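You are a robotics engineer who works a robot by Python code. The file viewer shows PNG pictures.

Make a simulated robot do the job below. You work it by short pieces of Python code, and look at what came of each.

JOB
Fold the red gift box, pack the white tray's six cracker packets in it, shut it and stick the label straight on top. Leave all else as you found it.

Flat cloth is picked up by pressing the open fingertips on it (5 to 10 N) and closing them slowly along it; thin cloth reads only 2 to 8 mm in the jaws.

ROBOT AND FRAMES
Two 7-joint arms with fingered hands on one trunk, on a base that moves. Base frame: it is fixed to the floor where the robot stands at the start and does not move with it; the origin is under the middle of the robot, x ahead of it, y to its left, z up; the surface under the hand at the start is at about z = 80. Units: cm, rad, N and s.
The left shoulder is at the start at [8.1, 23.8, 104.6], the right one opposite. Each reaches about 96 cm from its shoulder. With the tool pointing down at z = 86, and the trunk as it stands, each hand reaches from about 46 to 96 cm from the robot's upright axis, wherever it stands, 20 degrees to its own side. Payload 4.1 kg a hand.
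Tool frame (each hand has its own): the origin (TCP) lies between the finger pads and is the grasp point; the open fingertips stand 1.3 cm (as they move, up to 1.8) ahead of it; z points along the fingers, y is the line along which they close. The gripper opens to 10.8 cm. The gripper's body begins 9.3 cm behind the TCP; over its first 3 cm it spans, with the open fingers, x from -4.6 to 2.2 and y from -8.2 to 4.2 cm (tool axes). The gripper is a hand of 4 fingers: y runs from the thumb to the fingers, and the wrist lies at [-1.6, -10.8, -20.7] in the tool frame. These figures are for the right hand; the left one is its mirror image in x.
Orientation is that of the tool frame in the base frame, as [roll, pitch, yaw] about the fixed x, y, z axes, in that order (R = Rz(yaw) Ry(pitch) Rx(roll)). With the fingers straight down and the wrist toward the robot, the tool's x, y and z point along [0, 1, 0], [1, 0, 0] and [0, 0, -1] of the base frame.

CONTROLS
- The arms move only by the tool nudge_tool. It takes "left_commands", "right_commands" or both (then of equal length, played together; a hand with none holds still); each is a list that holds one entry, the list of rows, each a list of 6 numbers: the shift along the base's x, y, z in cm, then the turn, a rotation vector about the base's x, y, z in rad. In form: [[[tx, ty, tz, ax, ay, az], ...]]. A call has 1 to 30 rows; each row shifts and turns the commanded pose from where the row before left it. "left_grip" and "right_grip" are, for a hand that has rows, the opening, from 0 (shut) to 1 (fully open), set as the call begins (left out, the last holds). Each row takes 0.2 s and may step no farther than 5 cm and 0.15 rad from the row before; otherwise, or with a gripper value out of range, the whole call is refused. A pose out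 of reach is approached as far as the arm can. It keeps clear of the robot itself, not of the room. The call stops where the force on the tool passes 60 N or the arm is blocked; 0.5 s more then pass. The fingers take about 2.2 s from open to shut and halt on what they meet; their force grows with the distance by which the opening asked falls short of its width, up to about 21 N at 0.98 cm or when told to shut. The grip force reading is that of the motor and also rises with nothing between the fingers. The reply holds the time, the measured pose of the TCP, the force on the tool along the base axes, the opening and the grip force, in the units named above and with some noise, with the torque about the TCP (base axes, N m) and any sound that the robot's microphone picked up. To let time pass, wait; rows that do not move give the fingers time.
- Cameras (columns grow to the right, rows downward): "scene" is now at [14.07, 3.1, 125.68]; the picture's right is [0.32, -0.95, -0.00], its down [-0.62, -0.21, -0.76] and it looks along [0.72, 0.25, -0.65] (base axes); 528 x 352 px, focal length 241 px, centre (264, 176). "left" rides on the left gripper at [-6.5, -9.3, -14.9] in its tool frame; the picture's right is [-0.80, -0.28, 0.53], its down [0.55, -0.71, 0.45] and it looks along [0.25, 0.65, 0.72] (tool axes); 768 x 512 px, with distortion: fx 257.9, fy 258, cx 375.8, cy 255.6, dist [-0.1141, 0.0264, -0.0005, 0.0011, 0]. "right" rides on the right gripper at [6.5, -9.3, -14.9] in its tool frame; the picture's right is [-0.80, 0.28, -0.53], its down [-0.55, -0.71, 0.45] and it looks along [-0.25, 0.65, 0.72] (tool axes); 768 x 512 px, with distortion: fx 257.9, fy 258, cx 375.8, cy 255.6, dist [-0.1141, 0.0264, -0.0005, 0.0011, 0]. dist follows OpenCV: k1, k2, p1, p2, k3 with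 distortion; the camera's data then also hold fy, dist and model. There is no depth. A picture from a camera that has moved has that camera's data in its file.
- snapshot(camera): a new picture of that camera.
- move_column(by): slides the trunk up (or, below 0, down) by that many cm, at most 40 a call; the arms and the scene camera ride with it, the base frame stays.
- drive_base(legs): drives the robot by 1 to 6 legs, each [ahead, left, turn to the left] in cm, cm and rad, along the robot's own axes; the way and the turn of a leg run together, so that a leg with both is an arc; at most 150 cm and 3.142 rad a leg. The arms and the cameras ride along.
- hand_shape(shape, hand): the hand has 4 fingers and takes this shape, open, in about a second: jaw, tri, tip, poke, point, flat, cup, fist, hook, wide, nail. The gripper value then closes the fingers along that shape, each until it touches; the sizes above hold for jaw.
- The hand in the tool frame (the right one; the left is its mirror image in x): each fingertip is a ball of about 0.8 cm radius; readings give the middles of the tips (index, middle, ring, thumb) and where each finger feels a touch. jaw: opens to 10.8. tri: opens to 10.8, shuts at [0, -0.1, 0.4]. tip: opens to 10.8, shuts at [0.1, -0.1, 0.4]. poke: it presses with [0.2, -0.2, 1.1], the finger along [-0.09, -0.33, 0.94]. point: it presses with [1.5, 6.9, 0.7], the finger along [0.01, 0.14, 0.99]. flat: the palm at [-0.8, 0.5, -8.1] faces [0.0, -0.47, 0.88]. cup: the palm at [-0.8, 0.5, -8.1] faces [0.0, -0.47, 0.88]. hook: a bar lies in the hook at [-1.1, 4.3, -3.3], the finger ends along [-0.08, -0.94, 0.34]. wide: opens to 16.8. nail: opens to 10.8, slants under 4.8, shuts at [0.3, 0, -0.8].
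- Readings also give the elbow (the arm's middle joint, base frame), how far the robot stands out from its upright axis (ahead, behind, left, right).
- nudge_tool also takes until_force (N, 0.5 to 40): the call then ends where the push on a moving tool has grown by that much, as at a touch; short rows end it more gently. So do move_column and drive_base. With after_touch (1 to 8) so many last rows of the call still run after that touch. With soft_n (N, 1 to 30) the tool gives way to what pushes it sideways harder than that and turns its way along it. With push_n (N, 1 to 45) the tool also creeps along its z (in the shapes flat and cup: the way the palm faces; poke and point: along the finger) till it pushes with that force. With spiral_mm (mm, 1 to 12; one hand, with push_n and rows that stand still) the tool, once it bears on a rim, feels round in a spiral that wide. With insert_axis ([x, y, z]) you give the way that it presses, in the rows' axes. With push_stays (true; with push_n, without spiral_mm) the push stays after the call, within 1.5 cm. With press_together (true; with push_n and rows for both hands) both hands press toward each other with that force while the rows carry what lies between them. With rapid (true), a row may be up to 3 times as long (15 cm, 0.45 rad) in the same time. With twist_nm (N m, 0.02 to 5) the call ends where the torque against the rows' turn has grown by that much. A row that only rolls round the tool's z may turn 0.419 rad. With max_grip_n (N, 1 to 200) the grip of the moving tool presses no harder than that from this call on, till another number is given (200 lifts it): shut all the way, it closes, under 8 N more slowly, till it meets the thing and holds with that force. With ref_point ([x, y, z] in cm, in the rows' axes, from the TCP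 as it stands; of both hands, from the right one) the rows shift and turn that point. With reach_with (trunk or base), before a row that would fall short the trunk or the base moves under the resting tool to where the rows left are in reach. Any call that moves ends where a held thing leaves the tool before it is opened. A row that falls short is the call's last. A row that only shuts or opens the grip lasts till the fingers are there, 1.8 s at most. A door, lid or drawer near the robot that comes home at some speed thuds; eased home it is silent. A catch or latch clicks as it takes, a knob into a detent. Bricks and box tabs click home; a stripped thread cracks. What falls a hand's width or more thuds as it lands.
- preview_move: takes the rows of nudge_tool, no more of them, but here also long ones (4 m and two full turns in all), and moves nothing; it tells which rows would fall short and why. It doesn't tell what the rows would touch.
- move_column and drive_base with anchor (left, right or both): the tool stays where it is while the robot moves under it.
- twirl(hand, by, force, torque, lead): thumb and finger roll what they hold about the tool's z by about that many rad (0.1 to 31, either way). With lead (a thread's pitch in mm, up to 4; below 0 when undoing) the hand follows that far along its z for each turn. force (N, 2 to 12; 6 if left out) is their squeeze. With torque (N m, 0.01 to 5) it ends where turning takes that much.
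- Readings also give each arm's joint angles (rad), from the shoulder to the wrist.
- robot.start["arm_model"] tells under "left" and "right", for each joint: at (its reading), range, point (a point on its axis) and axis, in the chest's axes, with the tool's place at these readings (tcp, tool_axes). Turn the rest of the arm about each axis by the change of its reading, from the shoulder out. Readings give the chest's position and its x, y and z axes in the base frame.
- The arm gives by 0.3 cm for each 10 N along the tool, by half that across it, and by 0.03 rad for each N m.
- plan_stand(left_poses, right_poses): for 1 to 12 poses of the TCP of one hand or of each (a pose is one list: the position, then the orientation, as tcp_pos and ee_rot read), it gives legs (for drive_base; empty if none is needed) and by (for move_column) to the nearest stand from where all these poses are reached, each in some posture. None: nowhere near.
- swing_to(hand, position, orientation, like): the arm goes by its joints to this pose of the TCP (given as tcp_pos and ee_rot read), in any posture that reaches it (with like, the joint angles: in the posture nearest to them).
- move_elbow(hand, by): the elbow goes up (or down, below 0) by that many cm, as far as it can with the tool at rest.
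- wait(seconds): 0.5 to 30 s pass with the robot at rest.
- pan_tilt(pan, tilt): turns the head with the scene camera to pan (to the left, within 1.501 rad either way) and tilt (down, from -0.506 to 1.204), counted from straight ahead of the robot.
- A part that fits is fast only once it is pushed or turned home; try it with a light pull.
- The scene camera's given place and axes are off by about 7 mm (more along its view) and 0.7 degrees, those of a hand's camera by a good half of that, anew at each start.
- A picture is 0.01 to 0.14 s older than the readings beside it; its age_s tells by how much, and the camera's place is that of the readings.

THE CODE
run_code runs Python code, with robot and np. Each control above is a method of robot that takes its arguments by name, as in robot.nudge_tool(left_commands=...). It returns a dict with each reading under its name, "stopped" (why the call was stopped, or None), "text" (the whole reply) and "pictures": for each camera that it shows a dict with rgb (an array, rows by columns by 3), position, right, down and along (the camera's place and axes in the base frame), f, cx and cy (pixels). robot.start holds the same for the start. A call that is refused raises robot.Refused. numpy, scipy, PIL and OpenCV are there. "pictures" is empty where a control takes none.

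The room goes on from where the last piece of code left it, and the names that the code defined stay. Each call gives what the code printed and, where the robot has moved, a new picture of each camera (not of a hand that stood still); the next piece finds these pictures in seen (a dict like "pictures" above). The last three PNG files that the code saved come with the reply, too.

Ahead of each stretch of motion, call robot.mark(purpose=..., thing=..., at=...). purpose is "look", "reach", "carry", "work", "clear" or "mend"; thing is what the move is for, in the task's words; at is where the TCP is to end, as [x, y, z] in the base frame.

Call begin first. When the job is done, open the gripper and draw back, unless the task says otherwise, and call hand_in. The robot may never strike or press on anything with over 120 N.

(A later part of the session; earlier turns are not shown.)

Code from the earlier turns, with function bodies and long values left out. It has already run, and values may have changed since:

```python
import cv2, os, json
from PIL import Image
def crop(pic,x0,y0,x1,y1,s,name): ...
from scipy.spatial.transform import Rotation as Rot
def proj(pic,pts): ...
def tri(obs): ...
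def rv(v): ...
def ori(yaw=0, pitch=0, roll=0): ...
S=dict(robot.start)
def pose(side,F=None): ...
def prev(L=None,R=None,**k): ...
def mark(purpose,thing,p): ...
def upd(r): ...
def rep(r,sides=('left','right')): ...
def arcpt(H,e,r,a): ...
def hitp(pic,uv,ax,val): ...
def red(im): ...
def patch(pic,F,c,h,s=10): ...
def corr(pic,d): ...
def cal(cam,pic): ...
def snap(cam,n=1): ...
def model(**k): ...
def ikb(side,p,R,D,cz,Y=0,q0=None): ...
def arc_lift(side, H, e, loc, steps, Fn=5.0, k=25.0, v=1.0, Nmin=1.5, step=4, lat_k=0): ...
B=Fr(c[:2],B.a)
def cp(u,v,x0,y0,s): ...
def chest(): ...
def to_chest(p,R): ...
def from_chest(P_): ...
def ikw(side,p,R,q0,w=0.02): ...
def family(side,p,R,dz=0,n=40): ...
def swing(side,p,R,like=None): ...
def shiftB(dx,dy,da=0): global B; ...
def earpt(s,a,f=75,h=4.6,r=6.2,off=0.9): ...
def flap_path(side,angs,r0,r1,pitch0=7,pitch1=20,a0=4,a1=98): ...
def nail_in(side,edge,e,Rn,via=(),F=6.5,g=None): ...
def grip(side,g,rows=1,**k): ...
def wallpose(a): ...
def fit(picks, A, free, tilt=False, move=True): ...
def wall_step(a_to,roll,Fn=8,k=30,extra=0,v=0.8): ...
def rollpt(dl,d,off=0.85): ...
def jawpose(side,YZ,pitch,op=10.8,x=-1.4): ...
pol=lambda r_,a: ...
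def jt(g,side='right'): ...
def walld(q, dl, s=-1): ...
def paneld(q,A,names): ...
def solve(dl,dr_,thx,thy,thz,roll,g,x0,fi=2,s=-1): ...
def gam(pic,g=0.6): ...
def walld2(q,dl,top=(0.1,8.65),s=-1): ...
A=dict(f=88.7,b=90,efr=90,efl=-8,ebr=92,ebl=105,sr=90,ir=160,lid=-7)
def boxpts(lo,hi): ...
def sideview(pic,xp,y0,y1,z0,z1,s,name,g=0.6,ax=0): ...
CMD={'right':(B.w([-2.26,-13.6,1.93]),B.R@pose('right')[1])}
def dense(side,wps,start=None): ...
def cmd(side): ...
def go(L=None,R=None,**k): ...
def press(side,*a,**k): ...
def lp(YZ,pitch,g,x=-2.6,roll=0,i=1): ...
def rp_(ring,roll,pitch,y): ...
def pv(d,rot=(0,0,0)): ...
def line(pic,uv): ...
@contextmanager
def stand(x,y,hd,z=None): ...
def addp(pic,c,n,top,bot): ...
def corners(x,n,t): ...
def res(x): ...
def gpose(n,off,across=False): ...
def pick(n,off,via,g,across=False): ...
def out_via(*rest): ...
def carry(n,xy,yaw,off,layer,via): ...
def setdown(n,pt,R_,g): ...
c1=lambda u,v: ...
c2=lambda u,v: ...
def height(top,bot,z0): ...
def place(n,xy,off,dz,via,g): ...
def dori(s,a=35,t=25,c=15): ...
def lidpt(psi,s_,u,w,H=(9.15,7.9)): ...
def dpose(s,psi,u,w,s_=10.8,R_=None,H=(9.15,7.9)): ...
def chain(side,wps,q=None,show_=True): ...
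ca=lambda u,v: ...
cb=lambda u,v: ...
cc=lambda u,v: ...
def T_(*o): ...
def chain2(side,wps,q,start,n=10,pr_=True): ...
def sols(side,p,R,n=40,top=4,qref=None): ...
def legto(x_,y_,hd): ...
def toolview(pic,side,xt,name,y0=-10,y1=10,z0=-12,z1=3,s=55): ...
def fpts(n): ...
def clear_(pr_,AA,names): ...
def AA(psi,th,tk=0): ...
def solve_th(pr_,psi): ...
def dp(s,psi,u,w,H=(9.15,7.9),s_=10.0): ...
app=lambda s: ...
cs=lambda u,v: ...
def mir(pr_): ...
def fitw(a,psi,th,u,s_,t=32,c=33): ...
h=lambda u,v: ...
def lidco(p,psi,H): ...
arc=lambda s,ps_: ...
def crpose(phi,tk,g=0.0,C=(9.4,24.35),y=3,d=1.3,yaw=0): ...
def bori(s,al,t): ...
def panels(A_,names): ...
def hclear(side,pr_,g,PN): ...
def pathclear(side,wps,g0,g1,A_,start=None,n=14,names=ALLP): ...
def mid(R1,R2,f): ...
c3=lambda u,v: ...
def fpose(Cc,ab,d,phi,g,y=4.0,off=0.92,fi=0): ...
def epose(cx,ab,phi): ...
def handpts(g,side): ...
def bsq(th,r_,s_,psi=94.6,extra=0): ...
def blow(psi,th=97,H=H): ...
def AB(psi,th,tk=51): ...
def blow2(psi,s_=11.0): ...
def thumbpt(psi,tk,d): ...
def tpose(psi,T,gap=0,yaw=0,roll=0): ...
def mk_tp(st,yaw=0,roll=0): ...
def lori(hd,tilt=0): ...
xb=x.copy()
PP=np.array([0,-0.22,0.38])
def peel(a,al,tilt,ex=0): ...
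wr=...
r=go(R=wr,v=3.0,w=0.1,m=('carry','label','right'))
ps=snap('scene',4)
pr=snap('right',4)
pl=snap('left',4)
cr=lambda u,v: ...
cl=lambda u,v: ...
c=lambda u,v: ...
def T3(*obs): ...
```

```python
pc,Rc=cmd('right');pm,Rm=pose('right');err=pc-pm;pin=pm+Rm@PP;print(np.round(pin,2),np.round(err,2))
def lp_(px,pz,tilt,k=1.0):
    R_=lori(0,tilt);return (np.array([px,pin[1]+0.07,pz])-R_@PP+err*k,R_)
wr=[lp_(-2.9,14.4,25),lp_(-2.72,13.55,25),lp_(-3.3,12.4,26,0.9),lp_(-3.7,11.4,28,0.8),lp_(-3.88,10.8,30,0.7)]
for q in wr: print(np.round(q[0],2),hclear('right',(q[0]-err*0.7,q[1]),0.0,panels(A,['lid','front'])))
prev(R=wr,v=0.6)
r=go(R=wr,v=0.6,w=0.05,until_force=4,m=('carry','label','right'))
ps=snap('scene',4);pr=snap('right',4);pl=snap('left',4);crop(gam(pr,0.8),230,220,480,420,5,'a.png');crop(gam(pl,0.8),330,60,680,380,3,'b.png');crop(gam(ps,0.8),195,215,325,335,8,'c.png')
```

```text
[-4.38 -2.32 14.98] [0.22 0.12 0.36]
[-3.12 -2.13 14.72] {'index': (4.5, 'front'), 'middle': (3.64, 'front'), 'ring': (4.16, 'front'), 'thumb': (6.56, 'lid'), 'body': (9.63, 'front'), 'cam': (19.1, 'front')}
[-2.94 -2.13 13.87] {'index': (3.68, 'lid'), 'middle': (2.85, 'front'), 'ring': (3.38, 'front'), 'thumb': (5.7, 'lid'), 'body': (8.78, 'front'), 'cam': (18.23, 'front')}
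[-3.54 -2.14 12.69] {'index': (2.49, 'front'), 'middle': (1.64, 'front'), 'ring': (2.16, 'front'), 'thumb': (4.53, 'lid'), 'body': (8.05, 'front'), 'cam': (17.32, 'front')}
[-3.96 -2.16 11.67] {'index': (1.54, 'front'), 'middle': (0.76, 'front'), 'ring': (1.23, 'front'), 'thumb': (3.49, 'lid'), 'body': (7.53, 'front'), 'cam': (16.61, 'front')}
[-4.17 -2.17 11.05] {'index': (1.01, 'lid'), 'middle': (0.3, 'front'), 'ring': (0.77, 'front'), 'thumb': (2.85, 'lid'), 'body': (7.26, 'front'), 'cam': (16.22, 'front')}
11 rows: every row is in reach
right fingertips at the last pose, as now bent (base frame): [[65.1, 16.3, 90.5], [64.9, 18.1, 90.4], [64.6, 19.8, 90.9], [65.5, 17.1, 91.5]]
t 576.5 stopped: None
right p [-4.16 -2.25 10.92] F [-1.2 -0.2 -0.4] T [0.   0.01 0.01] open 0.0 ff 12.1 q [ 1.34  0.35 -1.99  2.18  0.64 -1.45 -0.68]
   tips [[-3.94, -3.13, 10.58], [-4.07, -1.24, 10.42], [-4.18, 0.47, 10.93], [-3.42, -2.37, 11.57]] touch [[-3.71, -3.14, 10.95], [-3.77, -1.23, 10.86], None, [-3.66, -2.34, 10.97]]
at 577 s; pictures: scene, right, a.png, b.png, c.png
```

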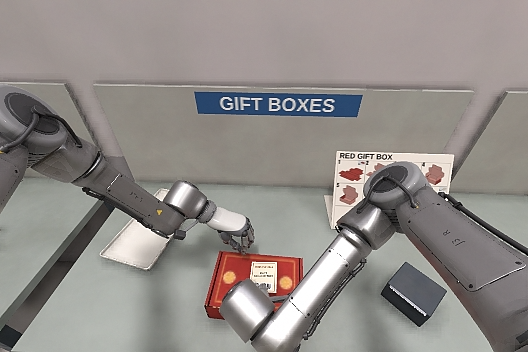

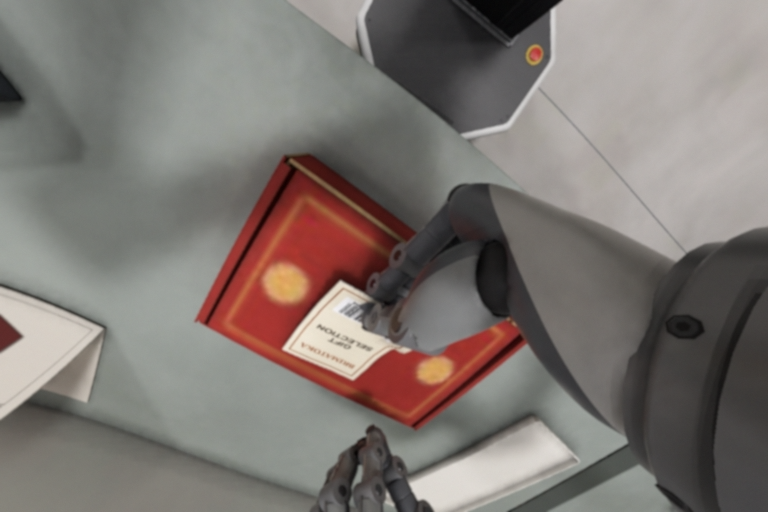

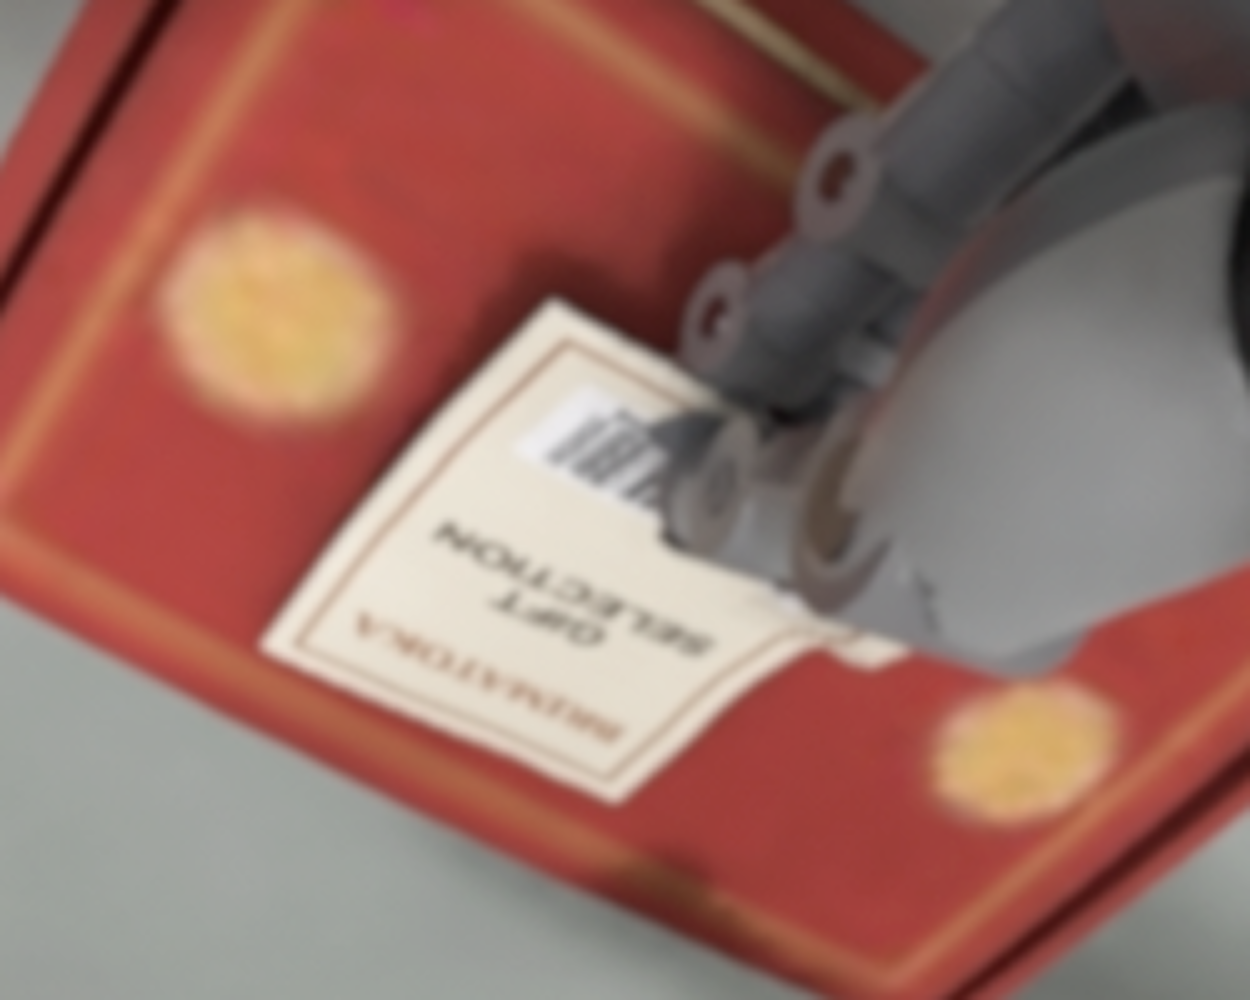

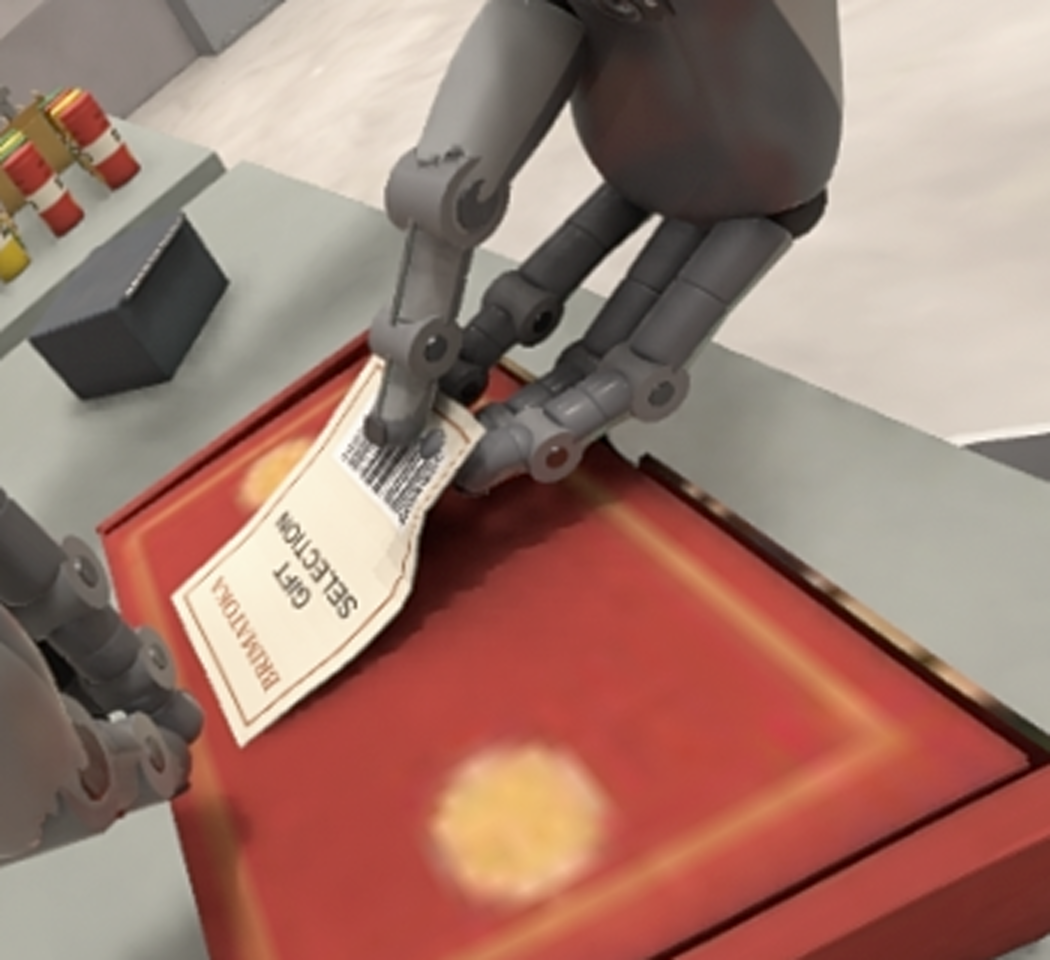

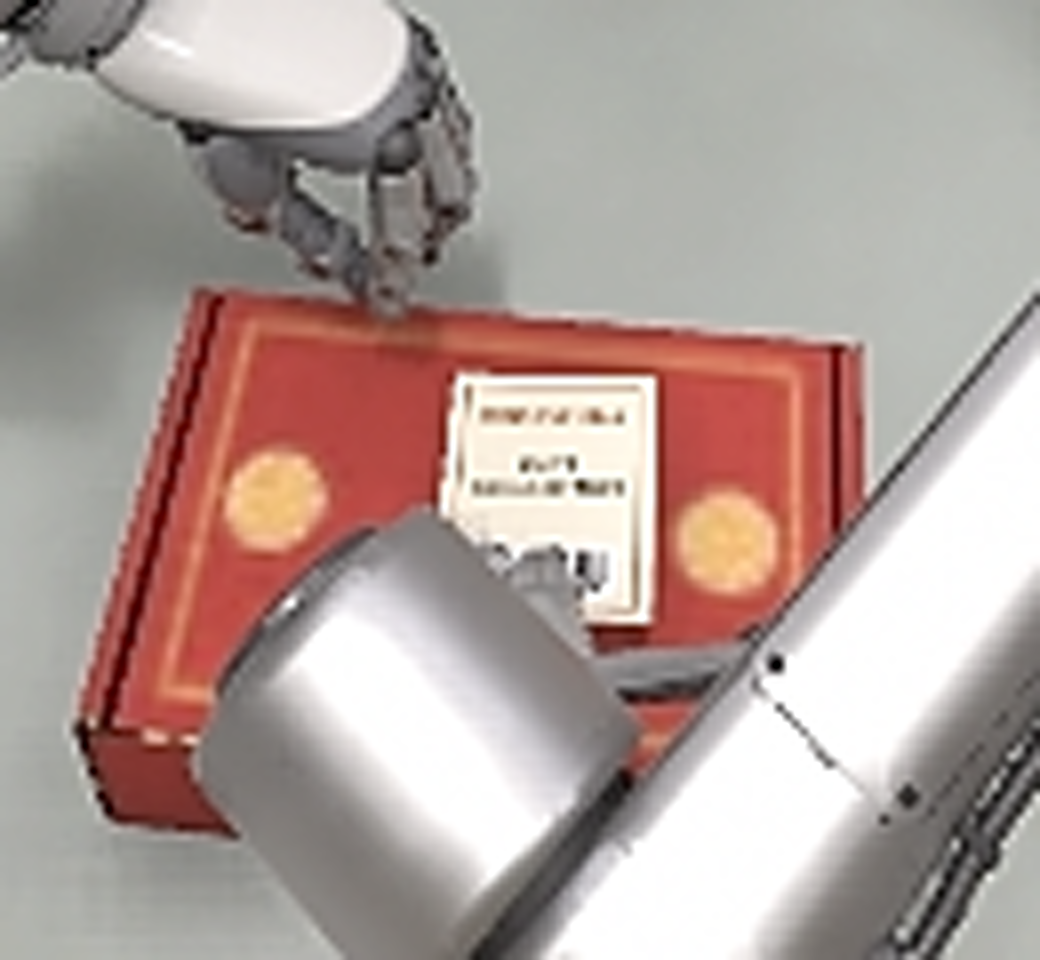

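```python
print('FL',T3((pl,cl(242,747)),(pr,cr(617,803)),(ps,c(457,375))),np.round(hitp(pl,cl(242,747),2,7.9),2),np.round(hitp(pr,cr(617,803),2,7.9),2))
print('FR',T3((pl,cl(172,596)),(pr,cr(260,646)),(ps,c(657,378))),np.round(hitp(pl,cl(172,596),2,7.9),2),np.round(hitp(pr,cr(260,646),2,7.9),2))
print('NR',T3((pr,cr(553,297)),(pl,cl(376,356)),(ps,c(650,624))))
def topv(pic,z,name,x0=-10,x1=10,y0=-14,y1=14,s=42):
    W=int((y1-y0)*s);Hh=int((x1-x0)*s);ys=y1-(np.arange(W)+.5)/s;xs=x1-(np.arange(Hh)+.5)/s
    pts=np.stack([np.repeat(xs[:,None],W,1),np.repeat(ys[None],Hh,0),np.full((Hh,W),z)],-1)
    uv=proj(pic,B.w(pts)).astype(np.float32);im=np.ascontiguousarray(cv2.remap(gam(pic,0.8),uv[...,0],uv[...,1],cv2.INTER_CUBIC));ov=im.copy()
    for v_ in range(x0,x1+1,2): cv2.line(ov,(0,int((x1-v_)*s)),(W,int((x1-v_)*s)),(0,0,255),1);[cv2.putText(I,str(v_),(0,int((x1-v_)*s)-2),0,.5,(0,0,0),1) for I in (im,ov)]
    for v_ in range(y0,y1+1,2): cv2.line(ov,(int((y1-v_)*s),0),(int((y1-v_)*s),Hh),(0,0,255),1);[cv2.putText(I,str(v_),(int((y1-v_)*s)+2,12),0,.5,(0,0,0),1) for I in (im,ov)]
    Image.fromarray(cv2.addWeighted(im,.7,ov,.3,0)).save(name)
topv(pr,7.9,'a.png');topv(pl,7.9,'b.png')
```

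```text
FL (array([5.61, 2.14, 8.03]), [[-1.2, -0.4], [0.9, -1.3], [-0.1, -0.2]]) [5.56 2.14 7.9 ] [5.94 2.25 7.9 ]
FR (array([ 6.  , -5.52,  8.28]), [[-0.9, -0.3], [0.6, -1.2], [-0.2, -0.1]]) [ 6.05 -5.88  7.9 ] [ 6.57 -5.42  7.9 ]
NR (array([-4.72, -5.81, 11.29]), [[0.2, -0.6], [0.6, -0.1], [0.1, -0.4]])
at 577 s; pictures: a.png, b.png
```

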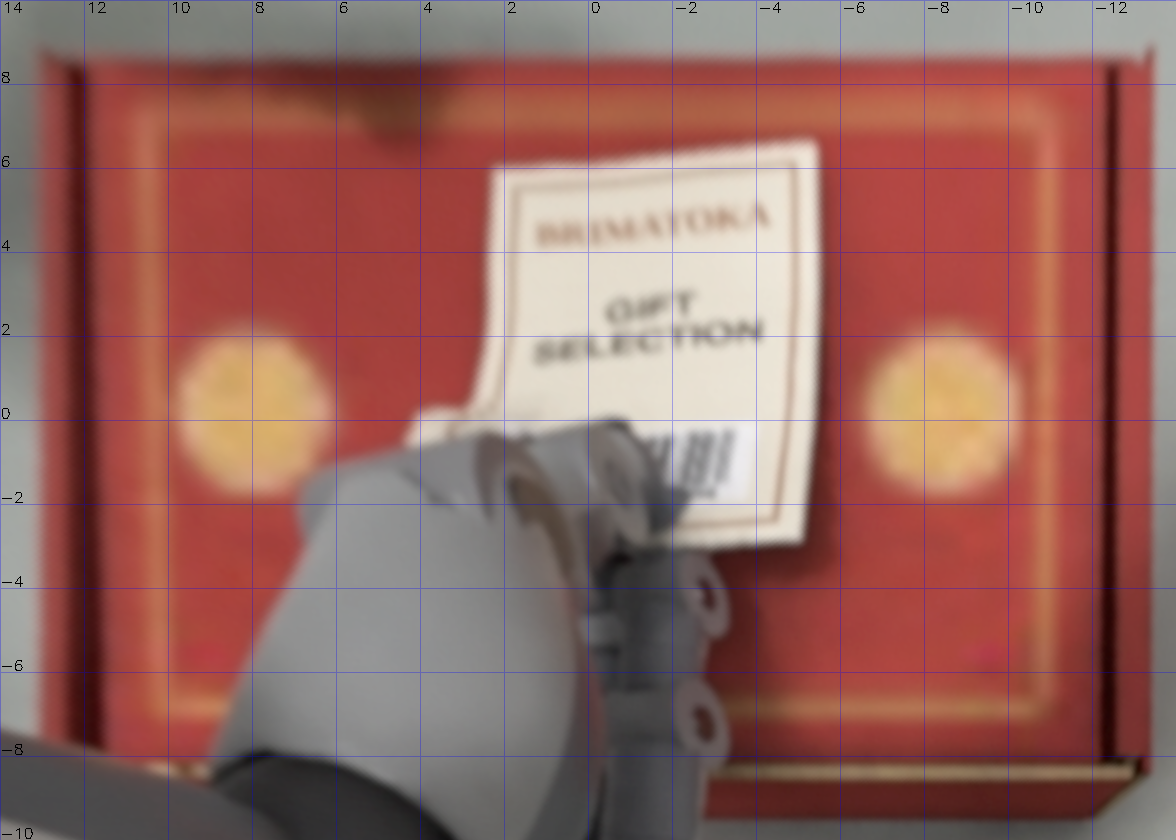

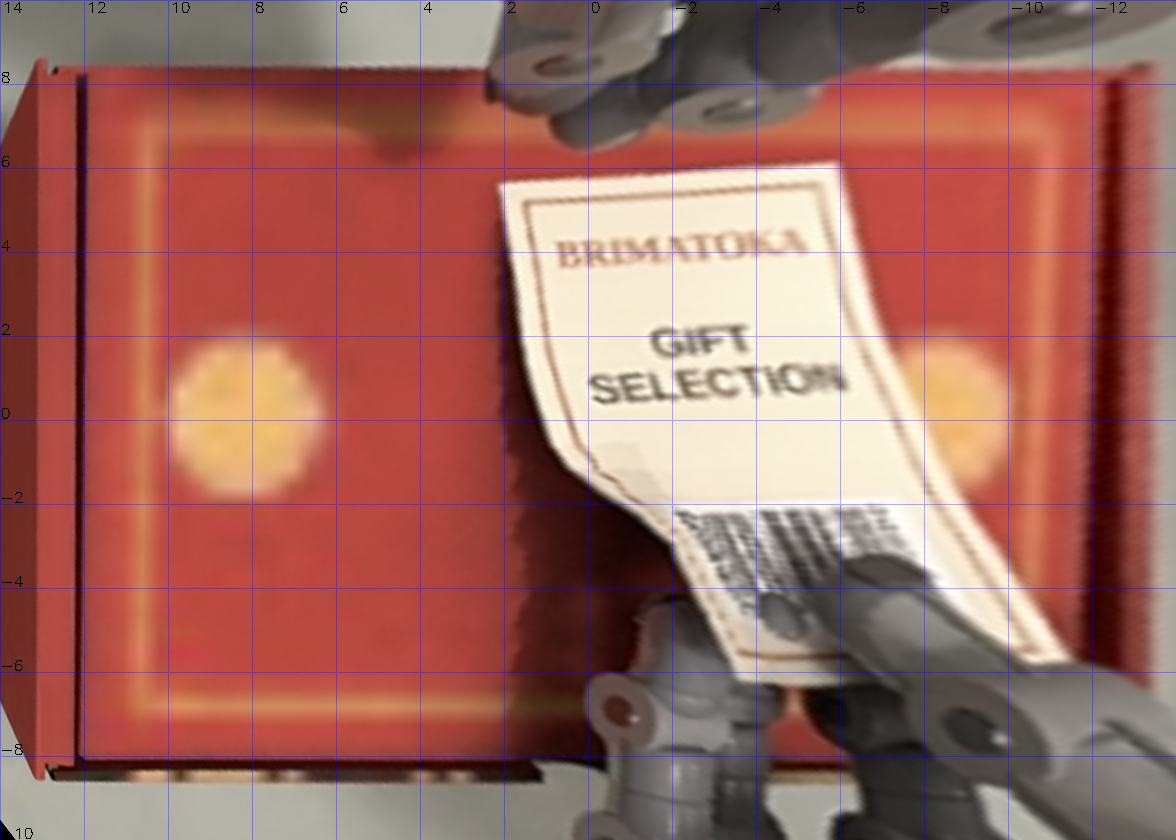

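```python
pc,Rc=cmd('right');cn=np.array([5.6,2.14,8.0]);Q=rv([0,0,np.radians(-2.8)])
r=go(R=[(cn+Q@(pc-cn)+[0,-0.1,0],Q@Rc)],v=0.3,w=0.02,m=('carry','label','right'))
ps=snap('scene',4);pr=snap('right',4);pl=snap('left',4);topv(pr,7.9,'a.png');topv(pl,7.9,'b.png');crop(gam(pl,0.8),330,60,680,380,3,'c.png')
```

```text
t 578.6 stopped: None
right p [-4.52 -1.8  10.88] F [0.5 0.1 0.9] T [ 0.01 -0.    0.01] open 0.0 ff 12.1 q [ 1.33  0.33 -1.97  2.17  0.68 -1.47 -0.64]
   tips [[-4.34, -2.69, 10.54], [-4.38, -0.79, 10.37], [-4.4, 0.92, 10.89], [-3.78, -1.96, 11.53]] touch [[-3.97, -2.71, 10.98], [-4.08, -0.74, 10.92], None, [-4.0, -1.92, 10.89]]
at 579 s; pictures: scene, right, a.png, b.png, c.png
```

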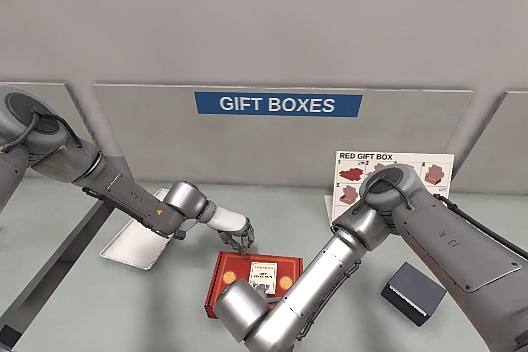

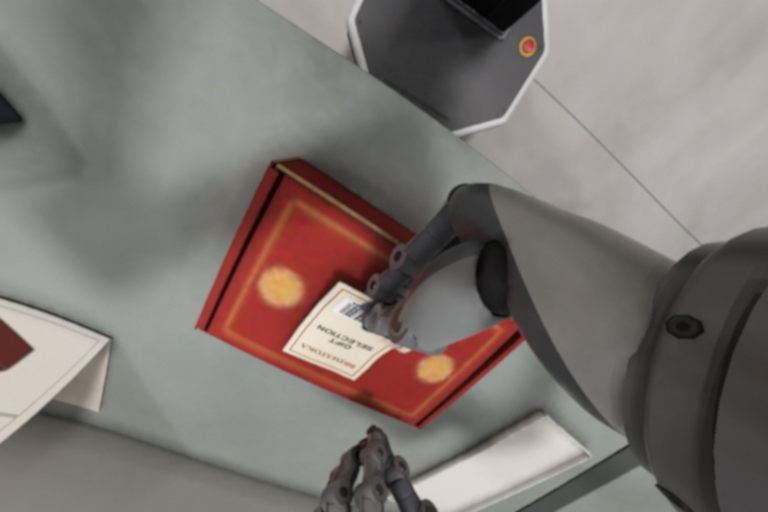

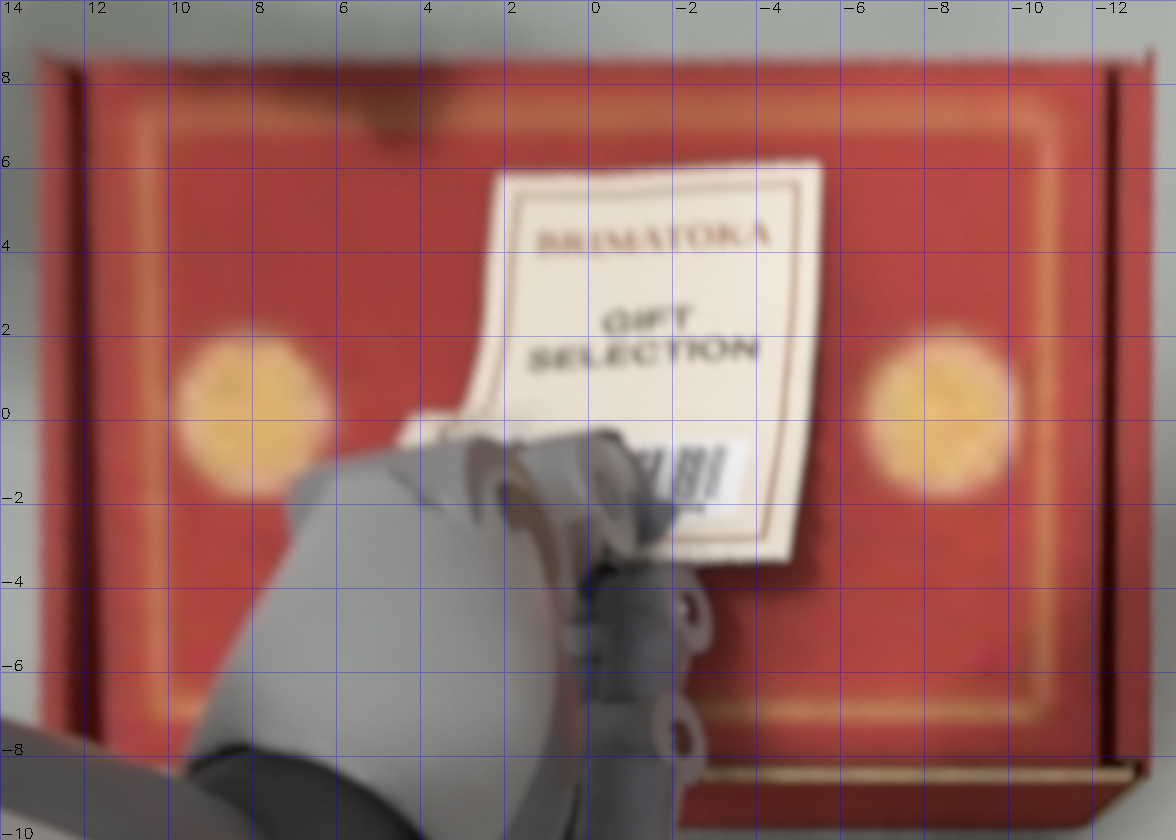

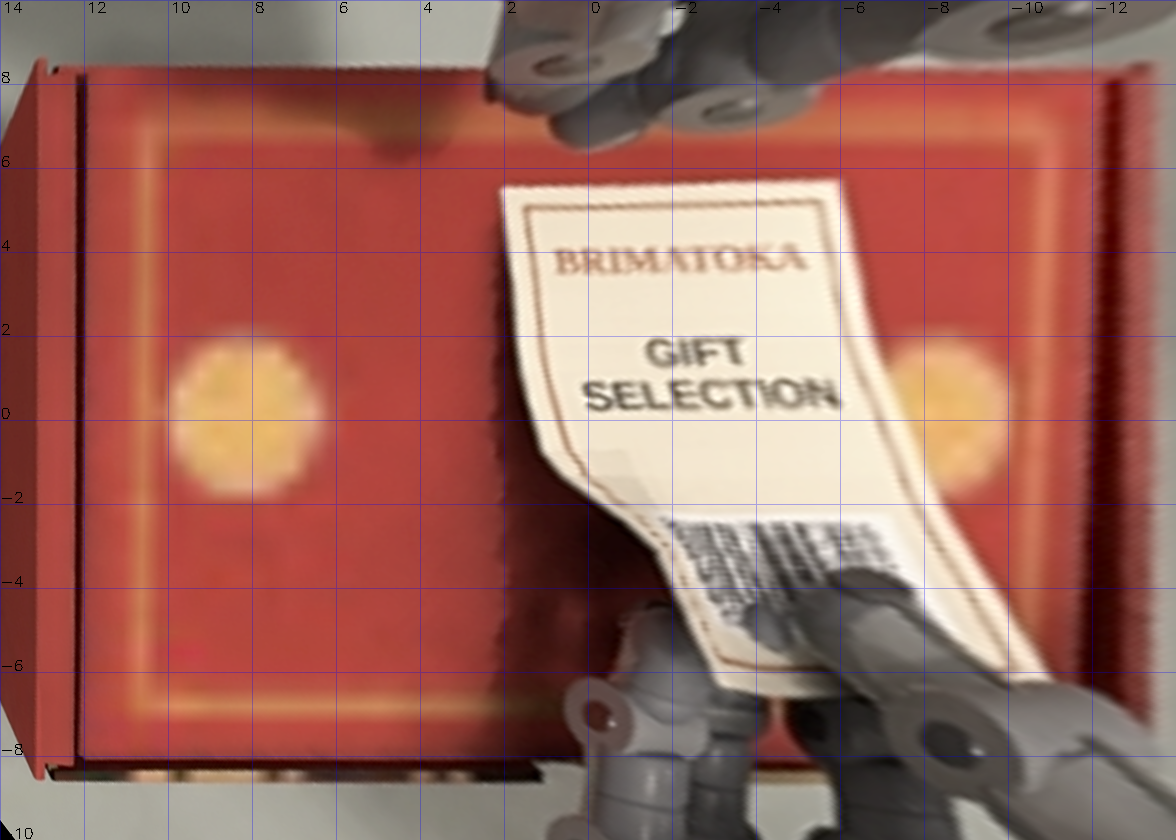

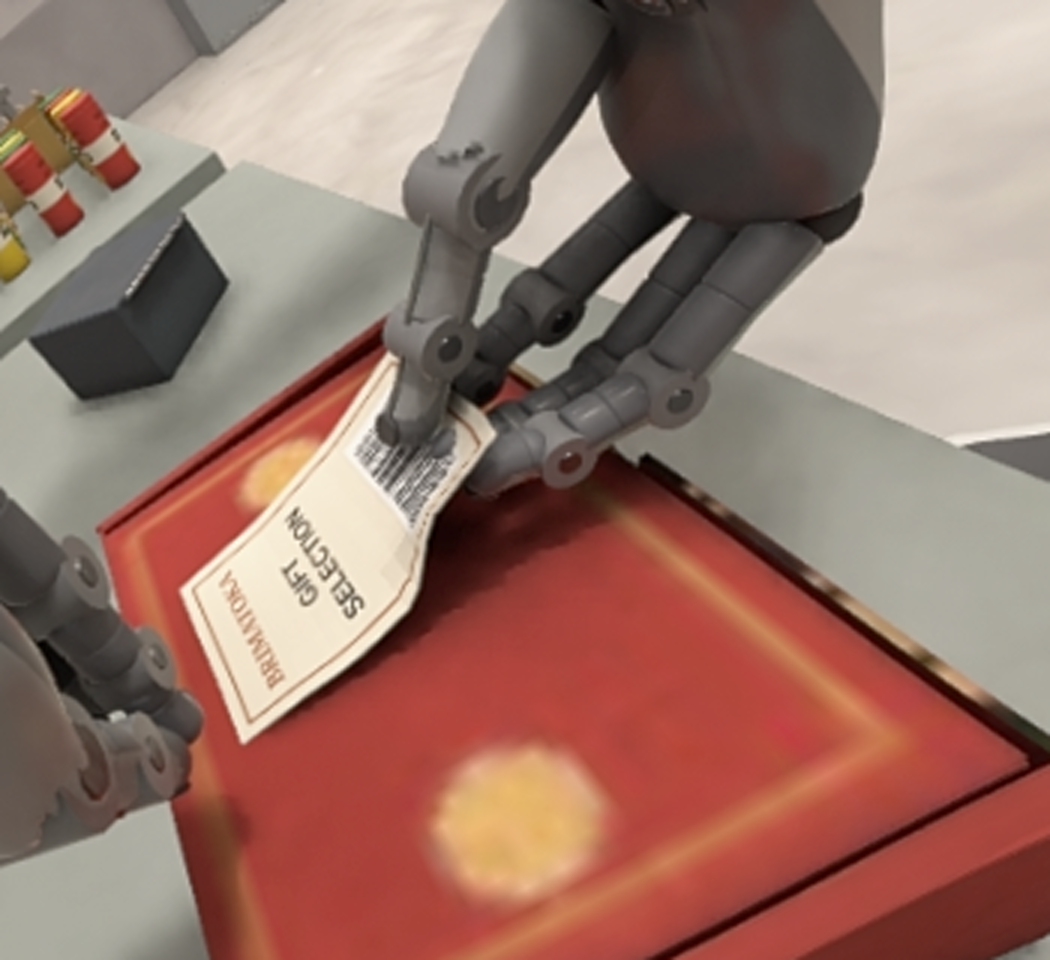

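```python
RP2=ori(-90,6,0)
wl=[(np.array([4.6,1.0,11.8]),RP2),(np.array([3.9,-1.6,9.7]),RP2)]
prev(L=wl+[(np.array([3.9,-1.6,9.0]),RP2)],v=1.6)
r=go(L=wl,v=1.6,m=('reach','label','left'))
mark('work','label',[3.9,-1.6,9.1])
r=press('left',6,5,insert_axis=[0,0,-1])
ps=snap('scene',2);pr=snap('right',3);pl=snap('left',3);topv(pr,7.9,'a.png');crop(gam(pl,0.8),300,100,650,420,3,'c.png')
```

```text
7 rows: every row is in reach
left fingertips at the last pose, as now bent (base frame): [[72.2, 18.0, 88.5], [74.1, 18.5, 88.7], [75.9, 18.4, 89.0], [72.8, 19.0, 88.6]]
t 583.0 stopped: None
left p [ 4.07 -1.43  9.56] F [-0.1  0.6 -0.4] T [-0.02  0.03  0.  ] open 0.01 ff 11.9 q [ 1.56  0.59 -2.29  1.73  0.79  0.22  0.5 ]
   tips [[3.16, -1.99, 9.14], [5.0, -1.68, 9.23], [6.94, -1.73, 9.58], [3.83, -1.06, 9.18]] touch None
t 584.5 stopped: None
left p [ 4.2  -1.45  9.37] F [-1.1  0.4  6.7] T [ 0.01  0.05 -0.02] open 0.01 ff 11.8 q [ 1.55  0.58 -2.29  1.72  0.79  0.22  0.5 ]
   tips [[3.29, -2.01, 8.95], [5.13, -1.7, 9.04], [7.07, -1.76, 9.39], [3.96, -1.08, 8.99]] touch None
at 585 s; pictures: scene, left, a.png, c.png
```

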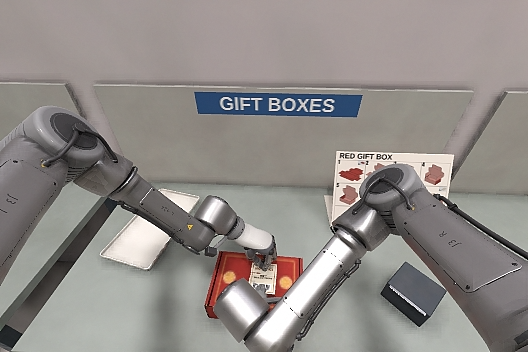

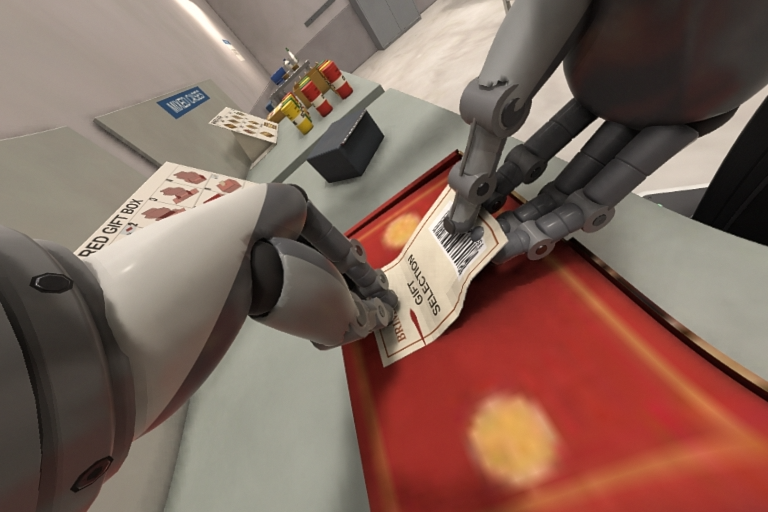

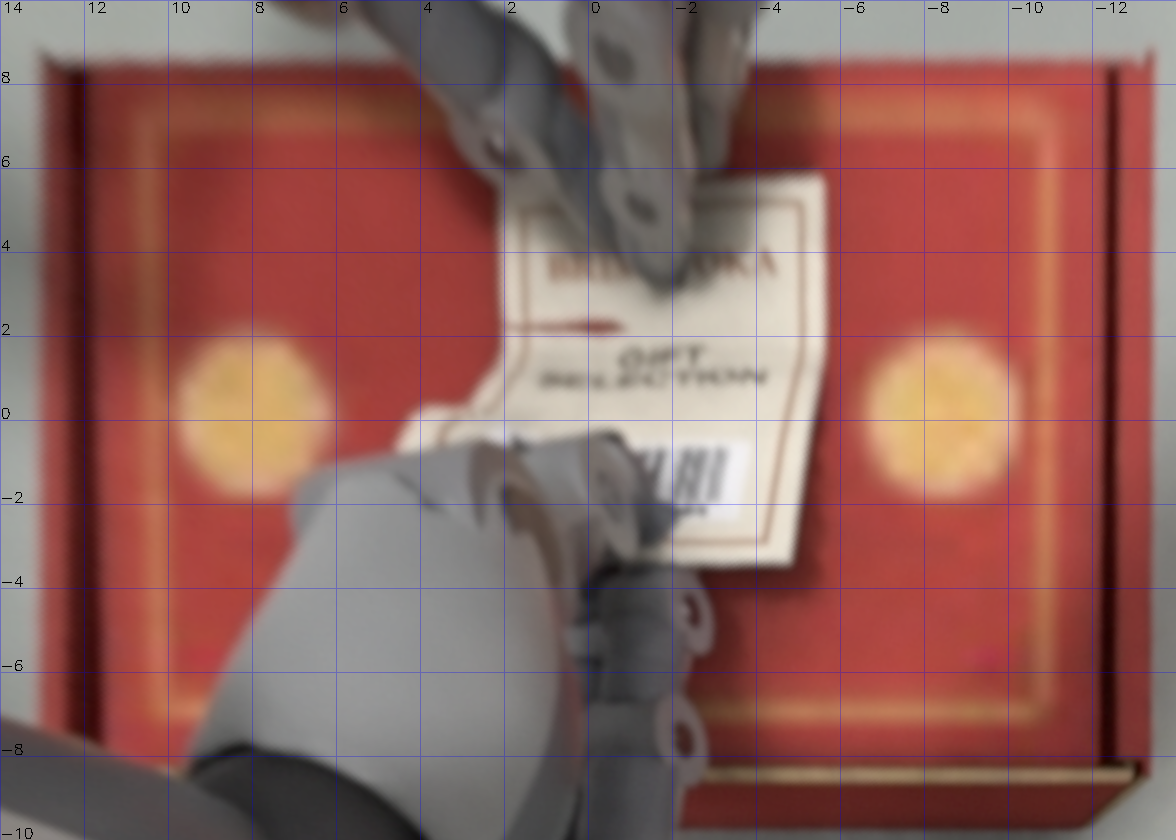

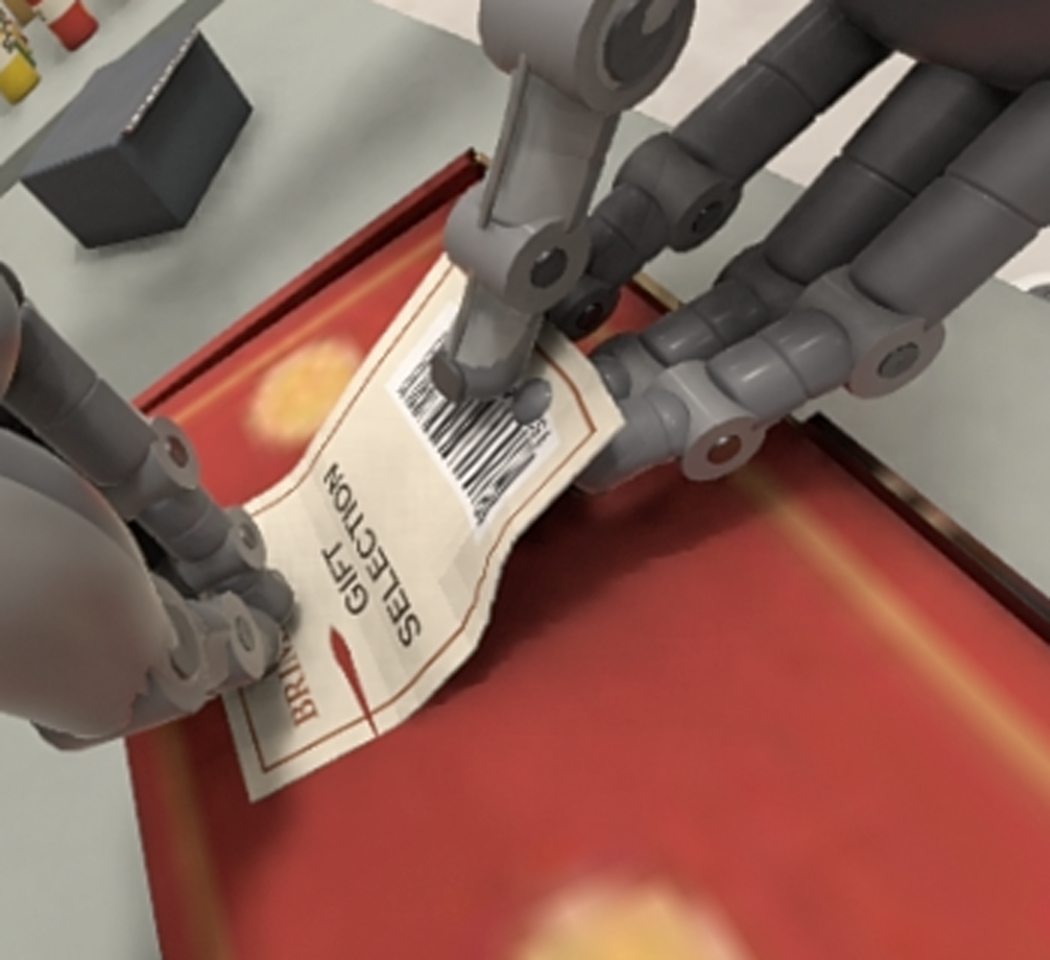

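```python
pc,Rc=cmd('right')
park=(np.array([-6,-24,18.]),lori(5,32))
w1=[(pc+[0,0,0.55],Rc)];w2=[(pc+[-3.6,0,0.9],Rc),(pc+[-5,-5,3.8],Rc),park]
prev(R=w1+w2,v=2.5)
r=go(R=w1,rg=0.12,n=3,ease=False,m=('clear','label','right'))
r=go(R=w2,v=2.2,m=('clear','label','right'));rep(r,('left',))
ps=snap('scene',3);pr=snap('right',3);pl=snap('left',3);topv(ps,7.9,'a.png');crop(gam(pl,0.8),300,100,650,420,3,'c.png')
```

```text
13 rows: right hand would fall short: row 12 (row 12: the arm would meet the robot's body; short by 0.6 cm and 0.0 rad; another posture of the arm reaches the last pose; with reach_with the robot looks for a place from which the rows are in reach)
right fingertips at the last pose, as now bent (base frame): [[65.1, -5.7, 97.5], [64.7, -3.8, 97.3], [64.3, -2.1, 97.8], [65.4, -4.8, 98.4]]
t 585.6 stopped: None
right p [-4.52 -1.78 11.39] F [ 0.5 -0.1 -0.4] T [ 0.01 -0.02  0.02] open 1.32 ff 0.0 q [ 1.34  0.34 -1.96  2.18  0.69 -1.48 -0.64]
   tips [[-4.92, -2.64, 9.97], [-4.6, -0.8, 9.96], [-4.82, 0.91, 10.55], [-3.42, -1.89, 12.79]] touch [None, [-4.44, -0.78, 10.64], None, None]
t 590.4 stopped: None
right p [ -6.58 -22.44  17.46] F [-0.6  0.1  0.1] T [0.   0.   0.01] open 1.2 ff 0.1 q [-0.16 -0.13 -0.46  2.48 -0.35 -2.01 -2.97]
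   tips [[-6.91, -23.33, 16.05], [-7.09, -21.4, 16.04], [-7.58, -19.8, 16.16], [-5.55, -22.41, 18.53]] touch None
  > right hand out of reach, approached as far as the arm can: row 13 (row 13: the arm would meet the robot's body; short by 0.7 cm and 0.0 rad)
t 590.4 stopped: None
left p [ 4.13 -1.58  9.31] F [1.1 1.1 5.9] T [ 0.03 -0.    0.02] open 0.01 ff 11.8 q [ 1.55  0.58 -2.29  1.72  0.79  0.22  0.5 ]
   tips [[3.22, -2.14, 8.88], [5.06, -1.82, 8.98], [7.0, -1.88, 9.33], [3.91, -1.31, 9.07]] touch None
  > right hand out of reach, approached as far as the arm can: row 13 (row 13: the arm would meet the robot's body; short by 0.7 cm and 0.0 rad)
at 590 s; pictures: scene, right, a.png, c.png
```

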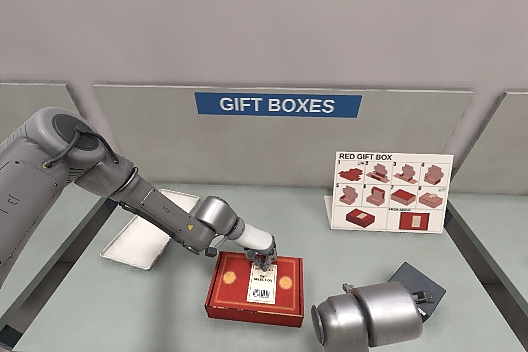

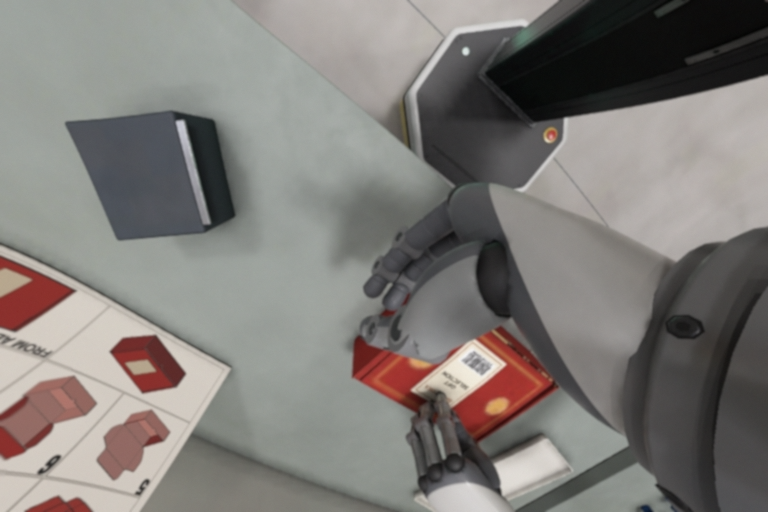

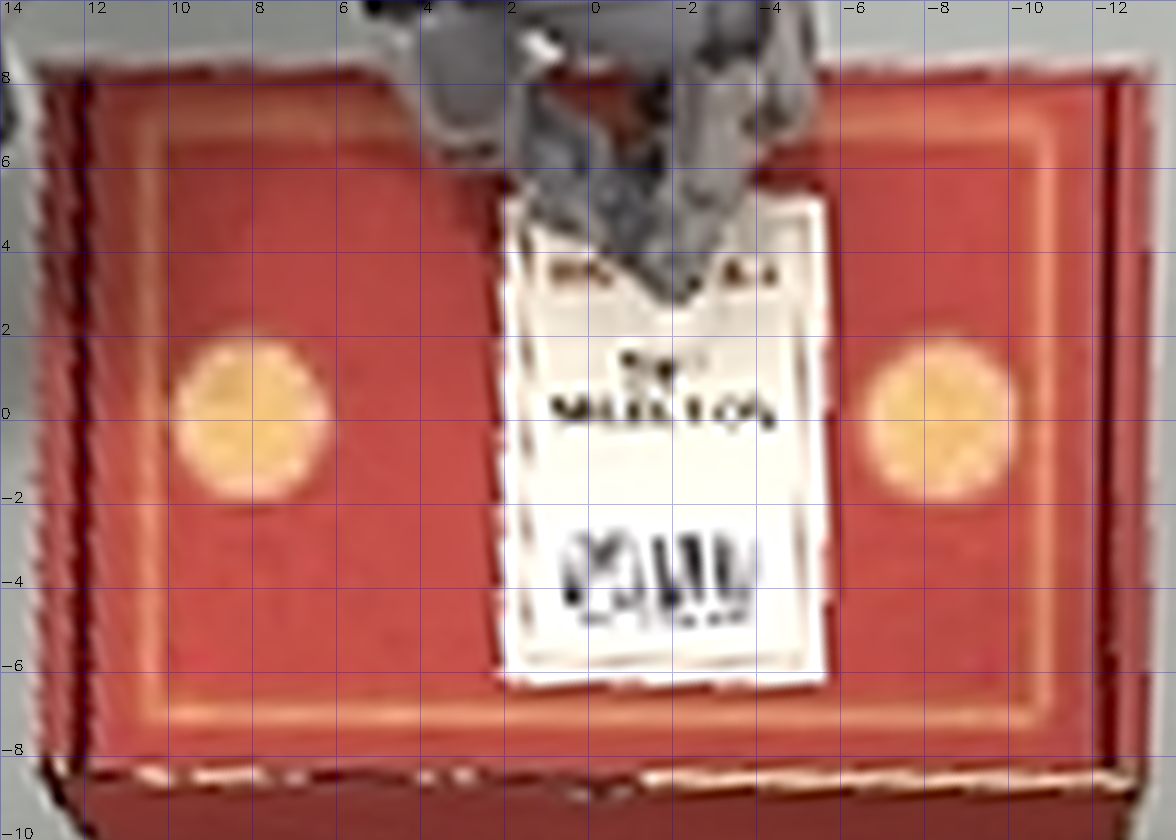

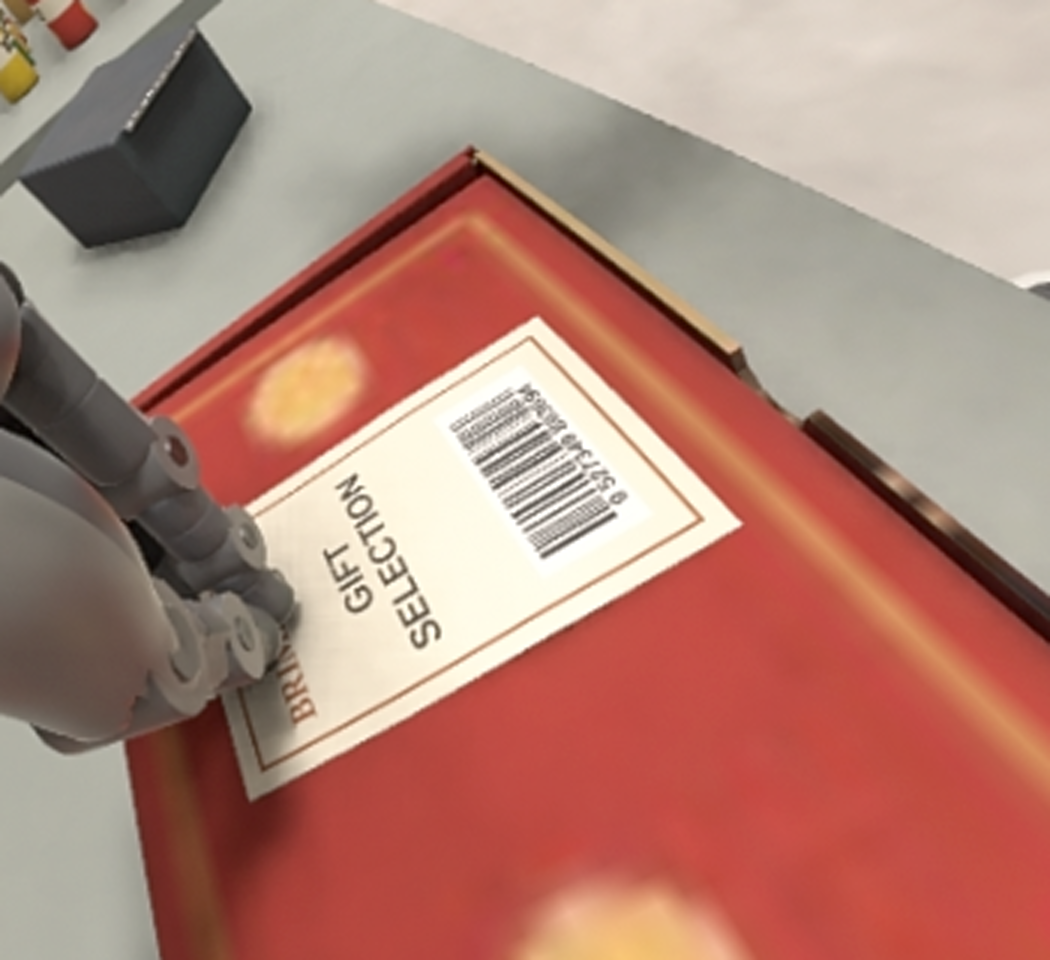

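```python
def wipe(dl,N=7,step=0.8):
    rows=[]
    for d in dl:
        d=np.array([d[0],d[1],0.021*d[0]]);n=max(1,int(np.ceil(np.linalg.norm(d)/step)));rows+=[[float(v) for v in B.R@d/n]+[0.,0.,0.]]*n
    r=upd(robot.nudge_tool(left_commands=[rows],push_n=N,insert_axis=[0,0,-1],push_stays=True));CMD.pop('left',None);rep(r,('left',));return r
mark('work','label',[2.1,-1.7,9.3])
r=wipe([(-2.0,-0.1)],7,0.6)
pl=snap('left',3);ps=snap('scene',3);topv(pl,7.9,'a.png');topv(ps,7.9,'b.png')
```

```text
t 591.7 stopped: None
left p [ 2.04 -1.61  9.06] F [ 0.8 -0.2  5.4] T [-0.04  0.03 -0.01] open 0.01 ff 11.6 q [ 1.51  0.62 -2.23  1.78  0.77  0.14  0.47]
   tips [[1.13, -2.17, 8.63], [2.97, -1.85, 8.73], [4.91, -1.91, 9.08], [1.82, -1.34, 8.82]] touch None
at 592 s; pictures: scene, left, a.png, b.png
```

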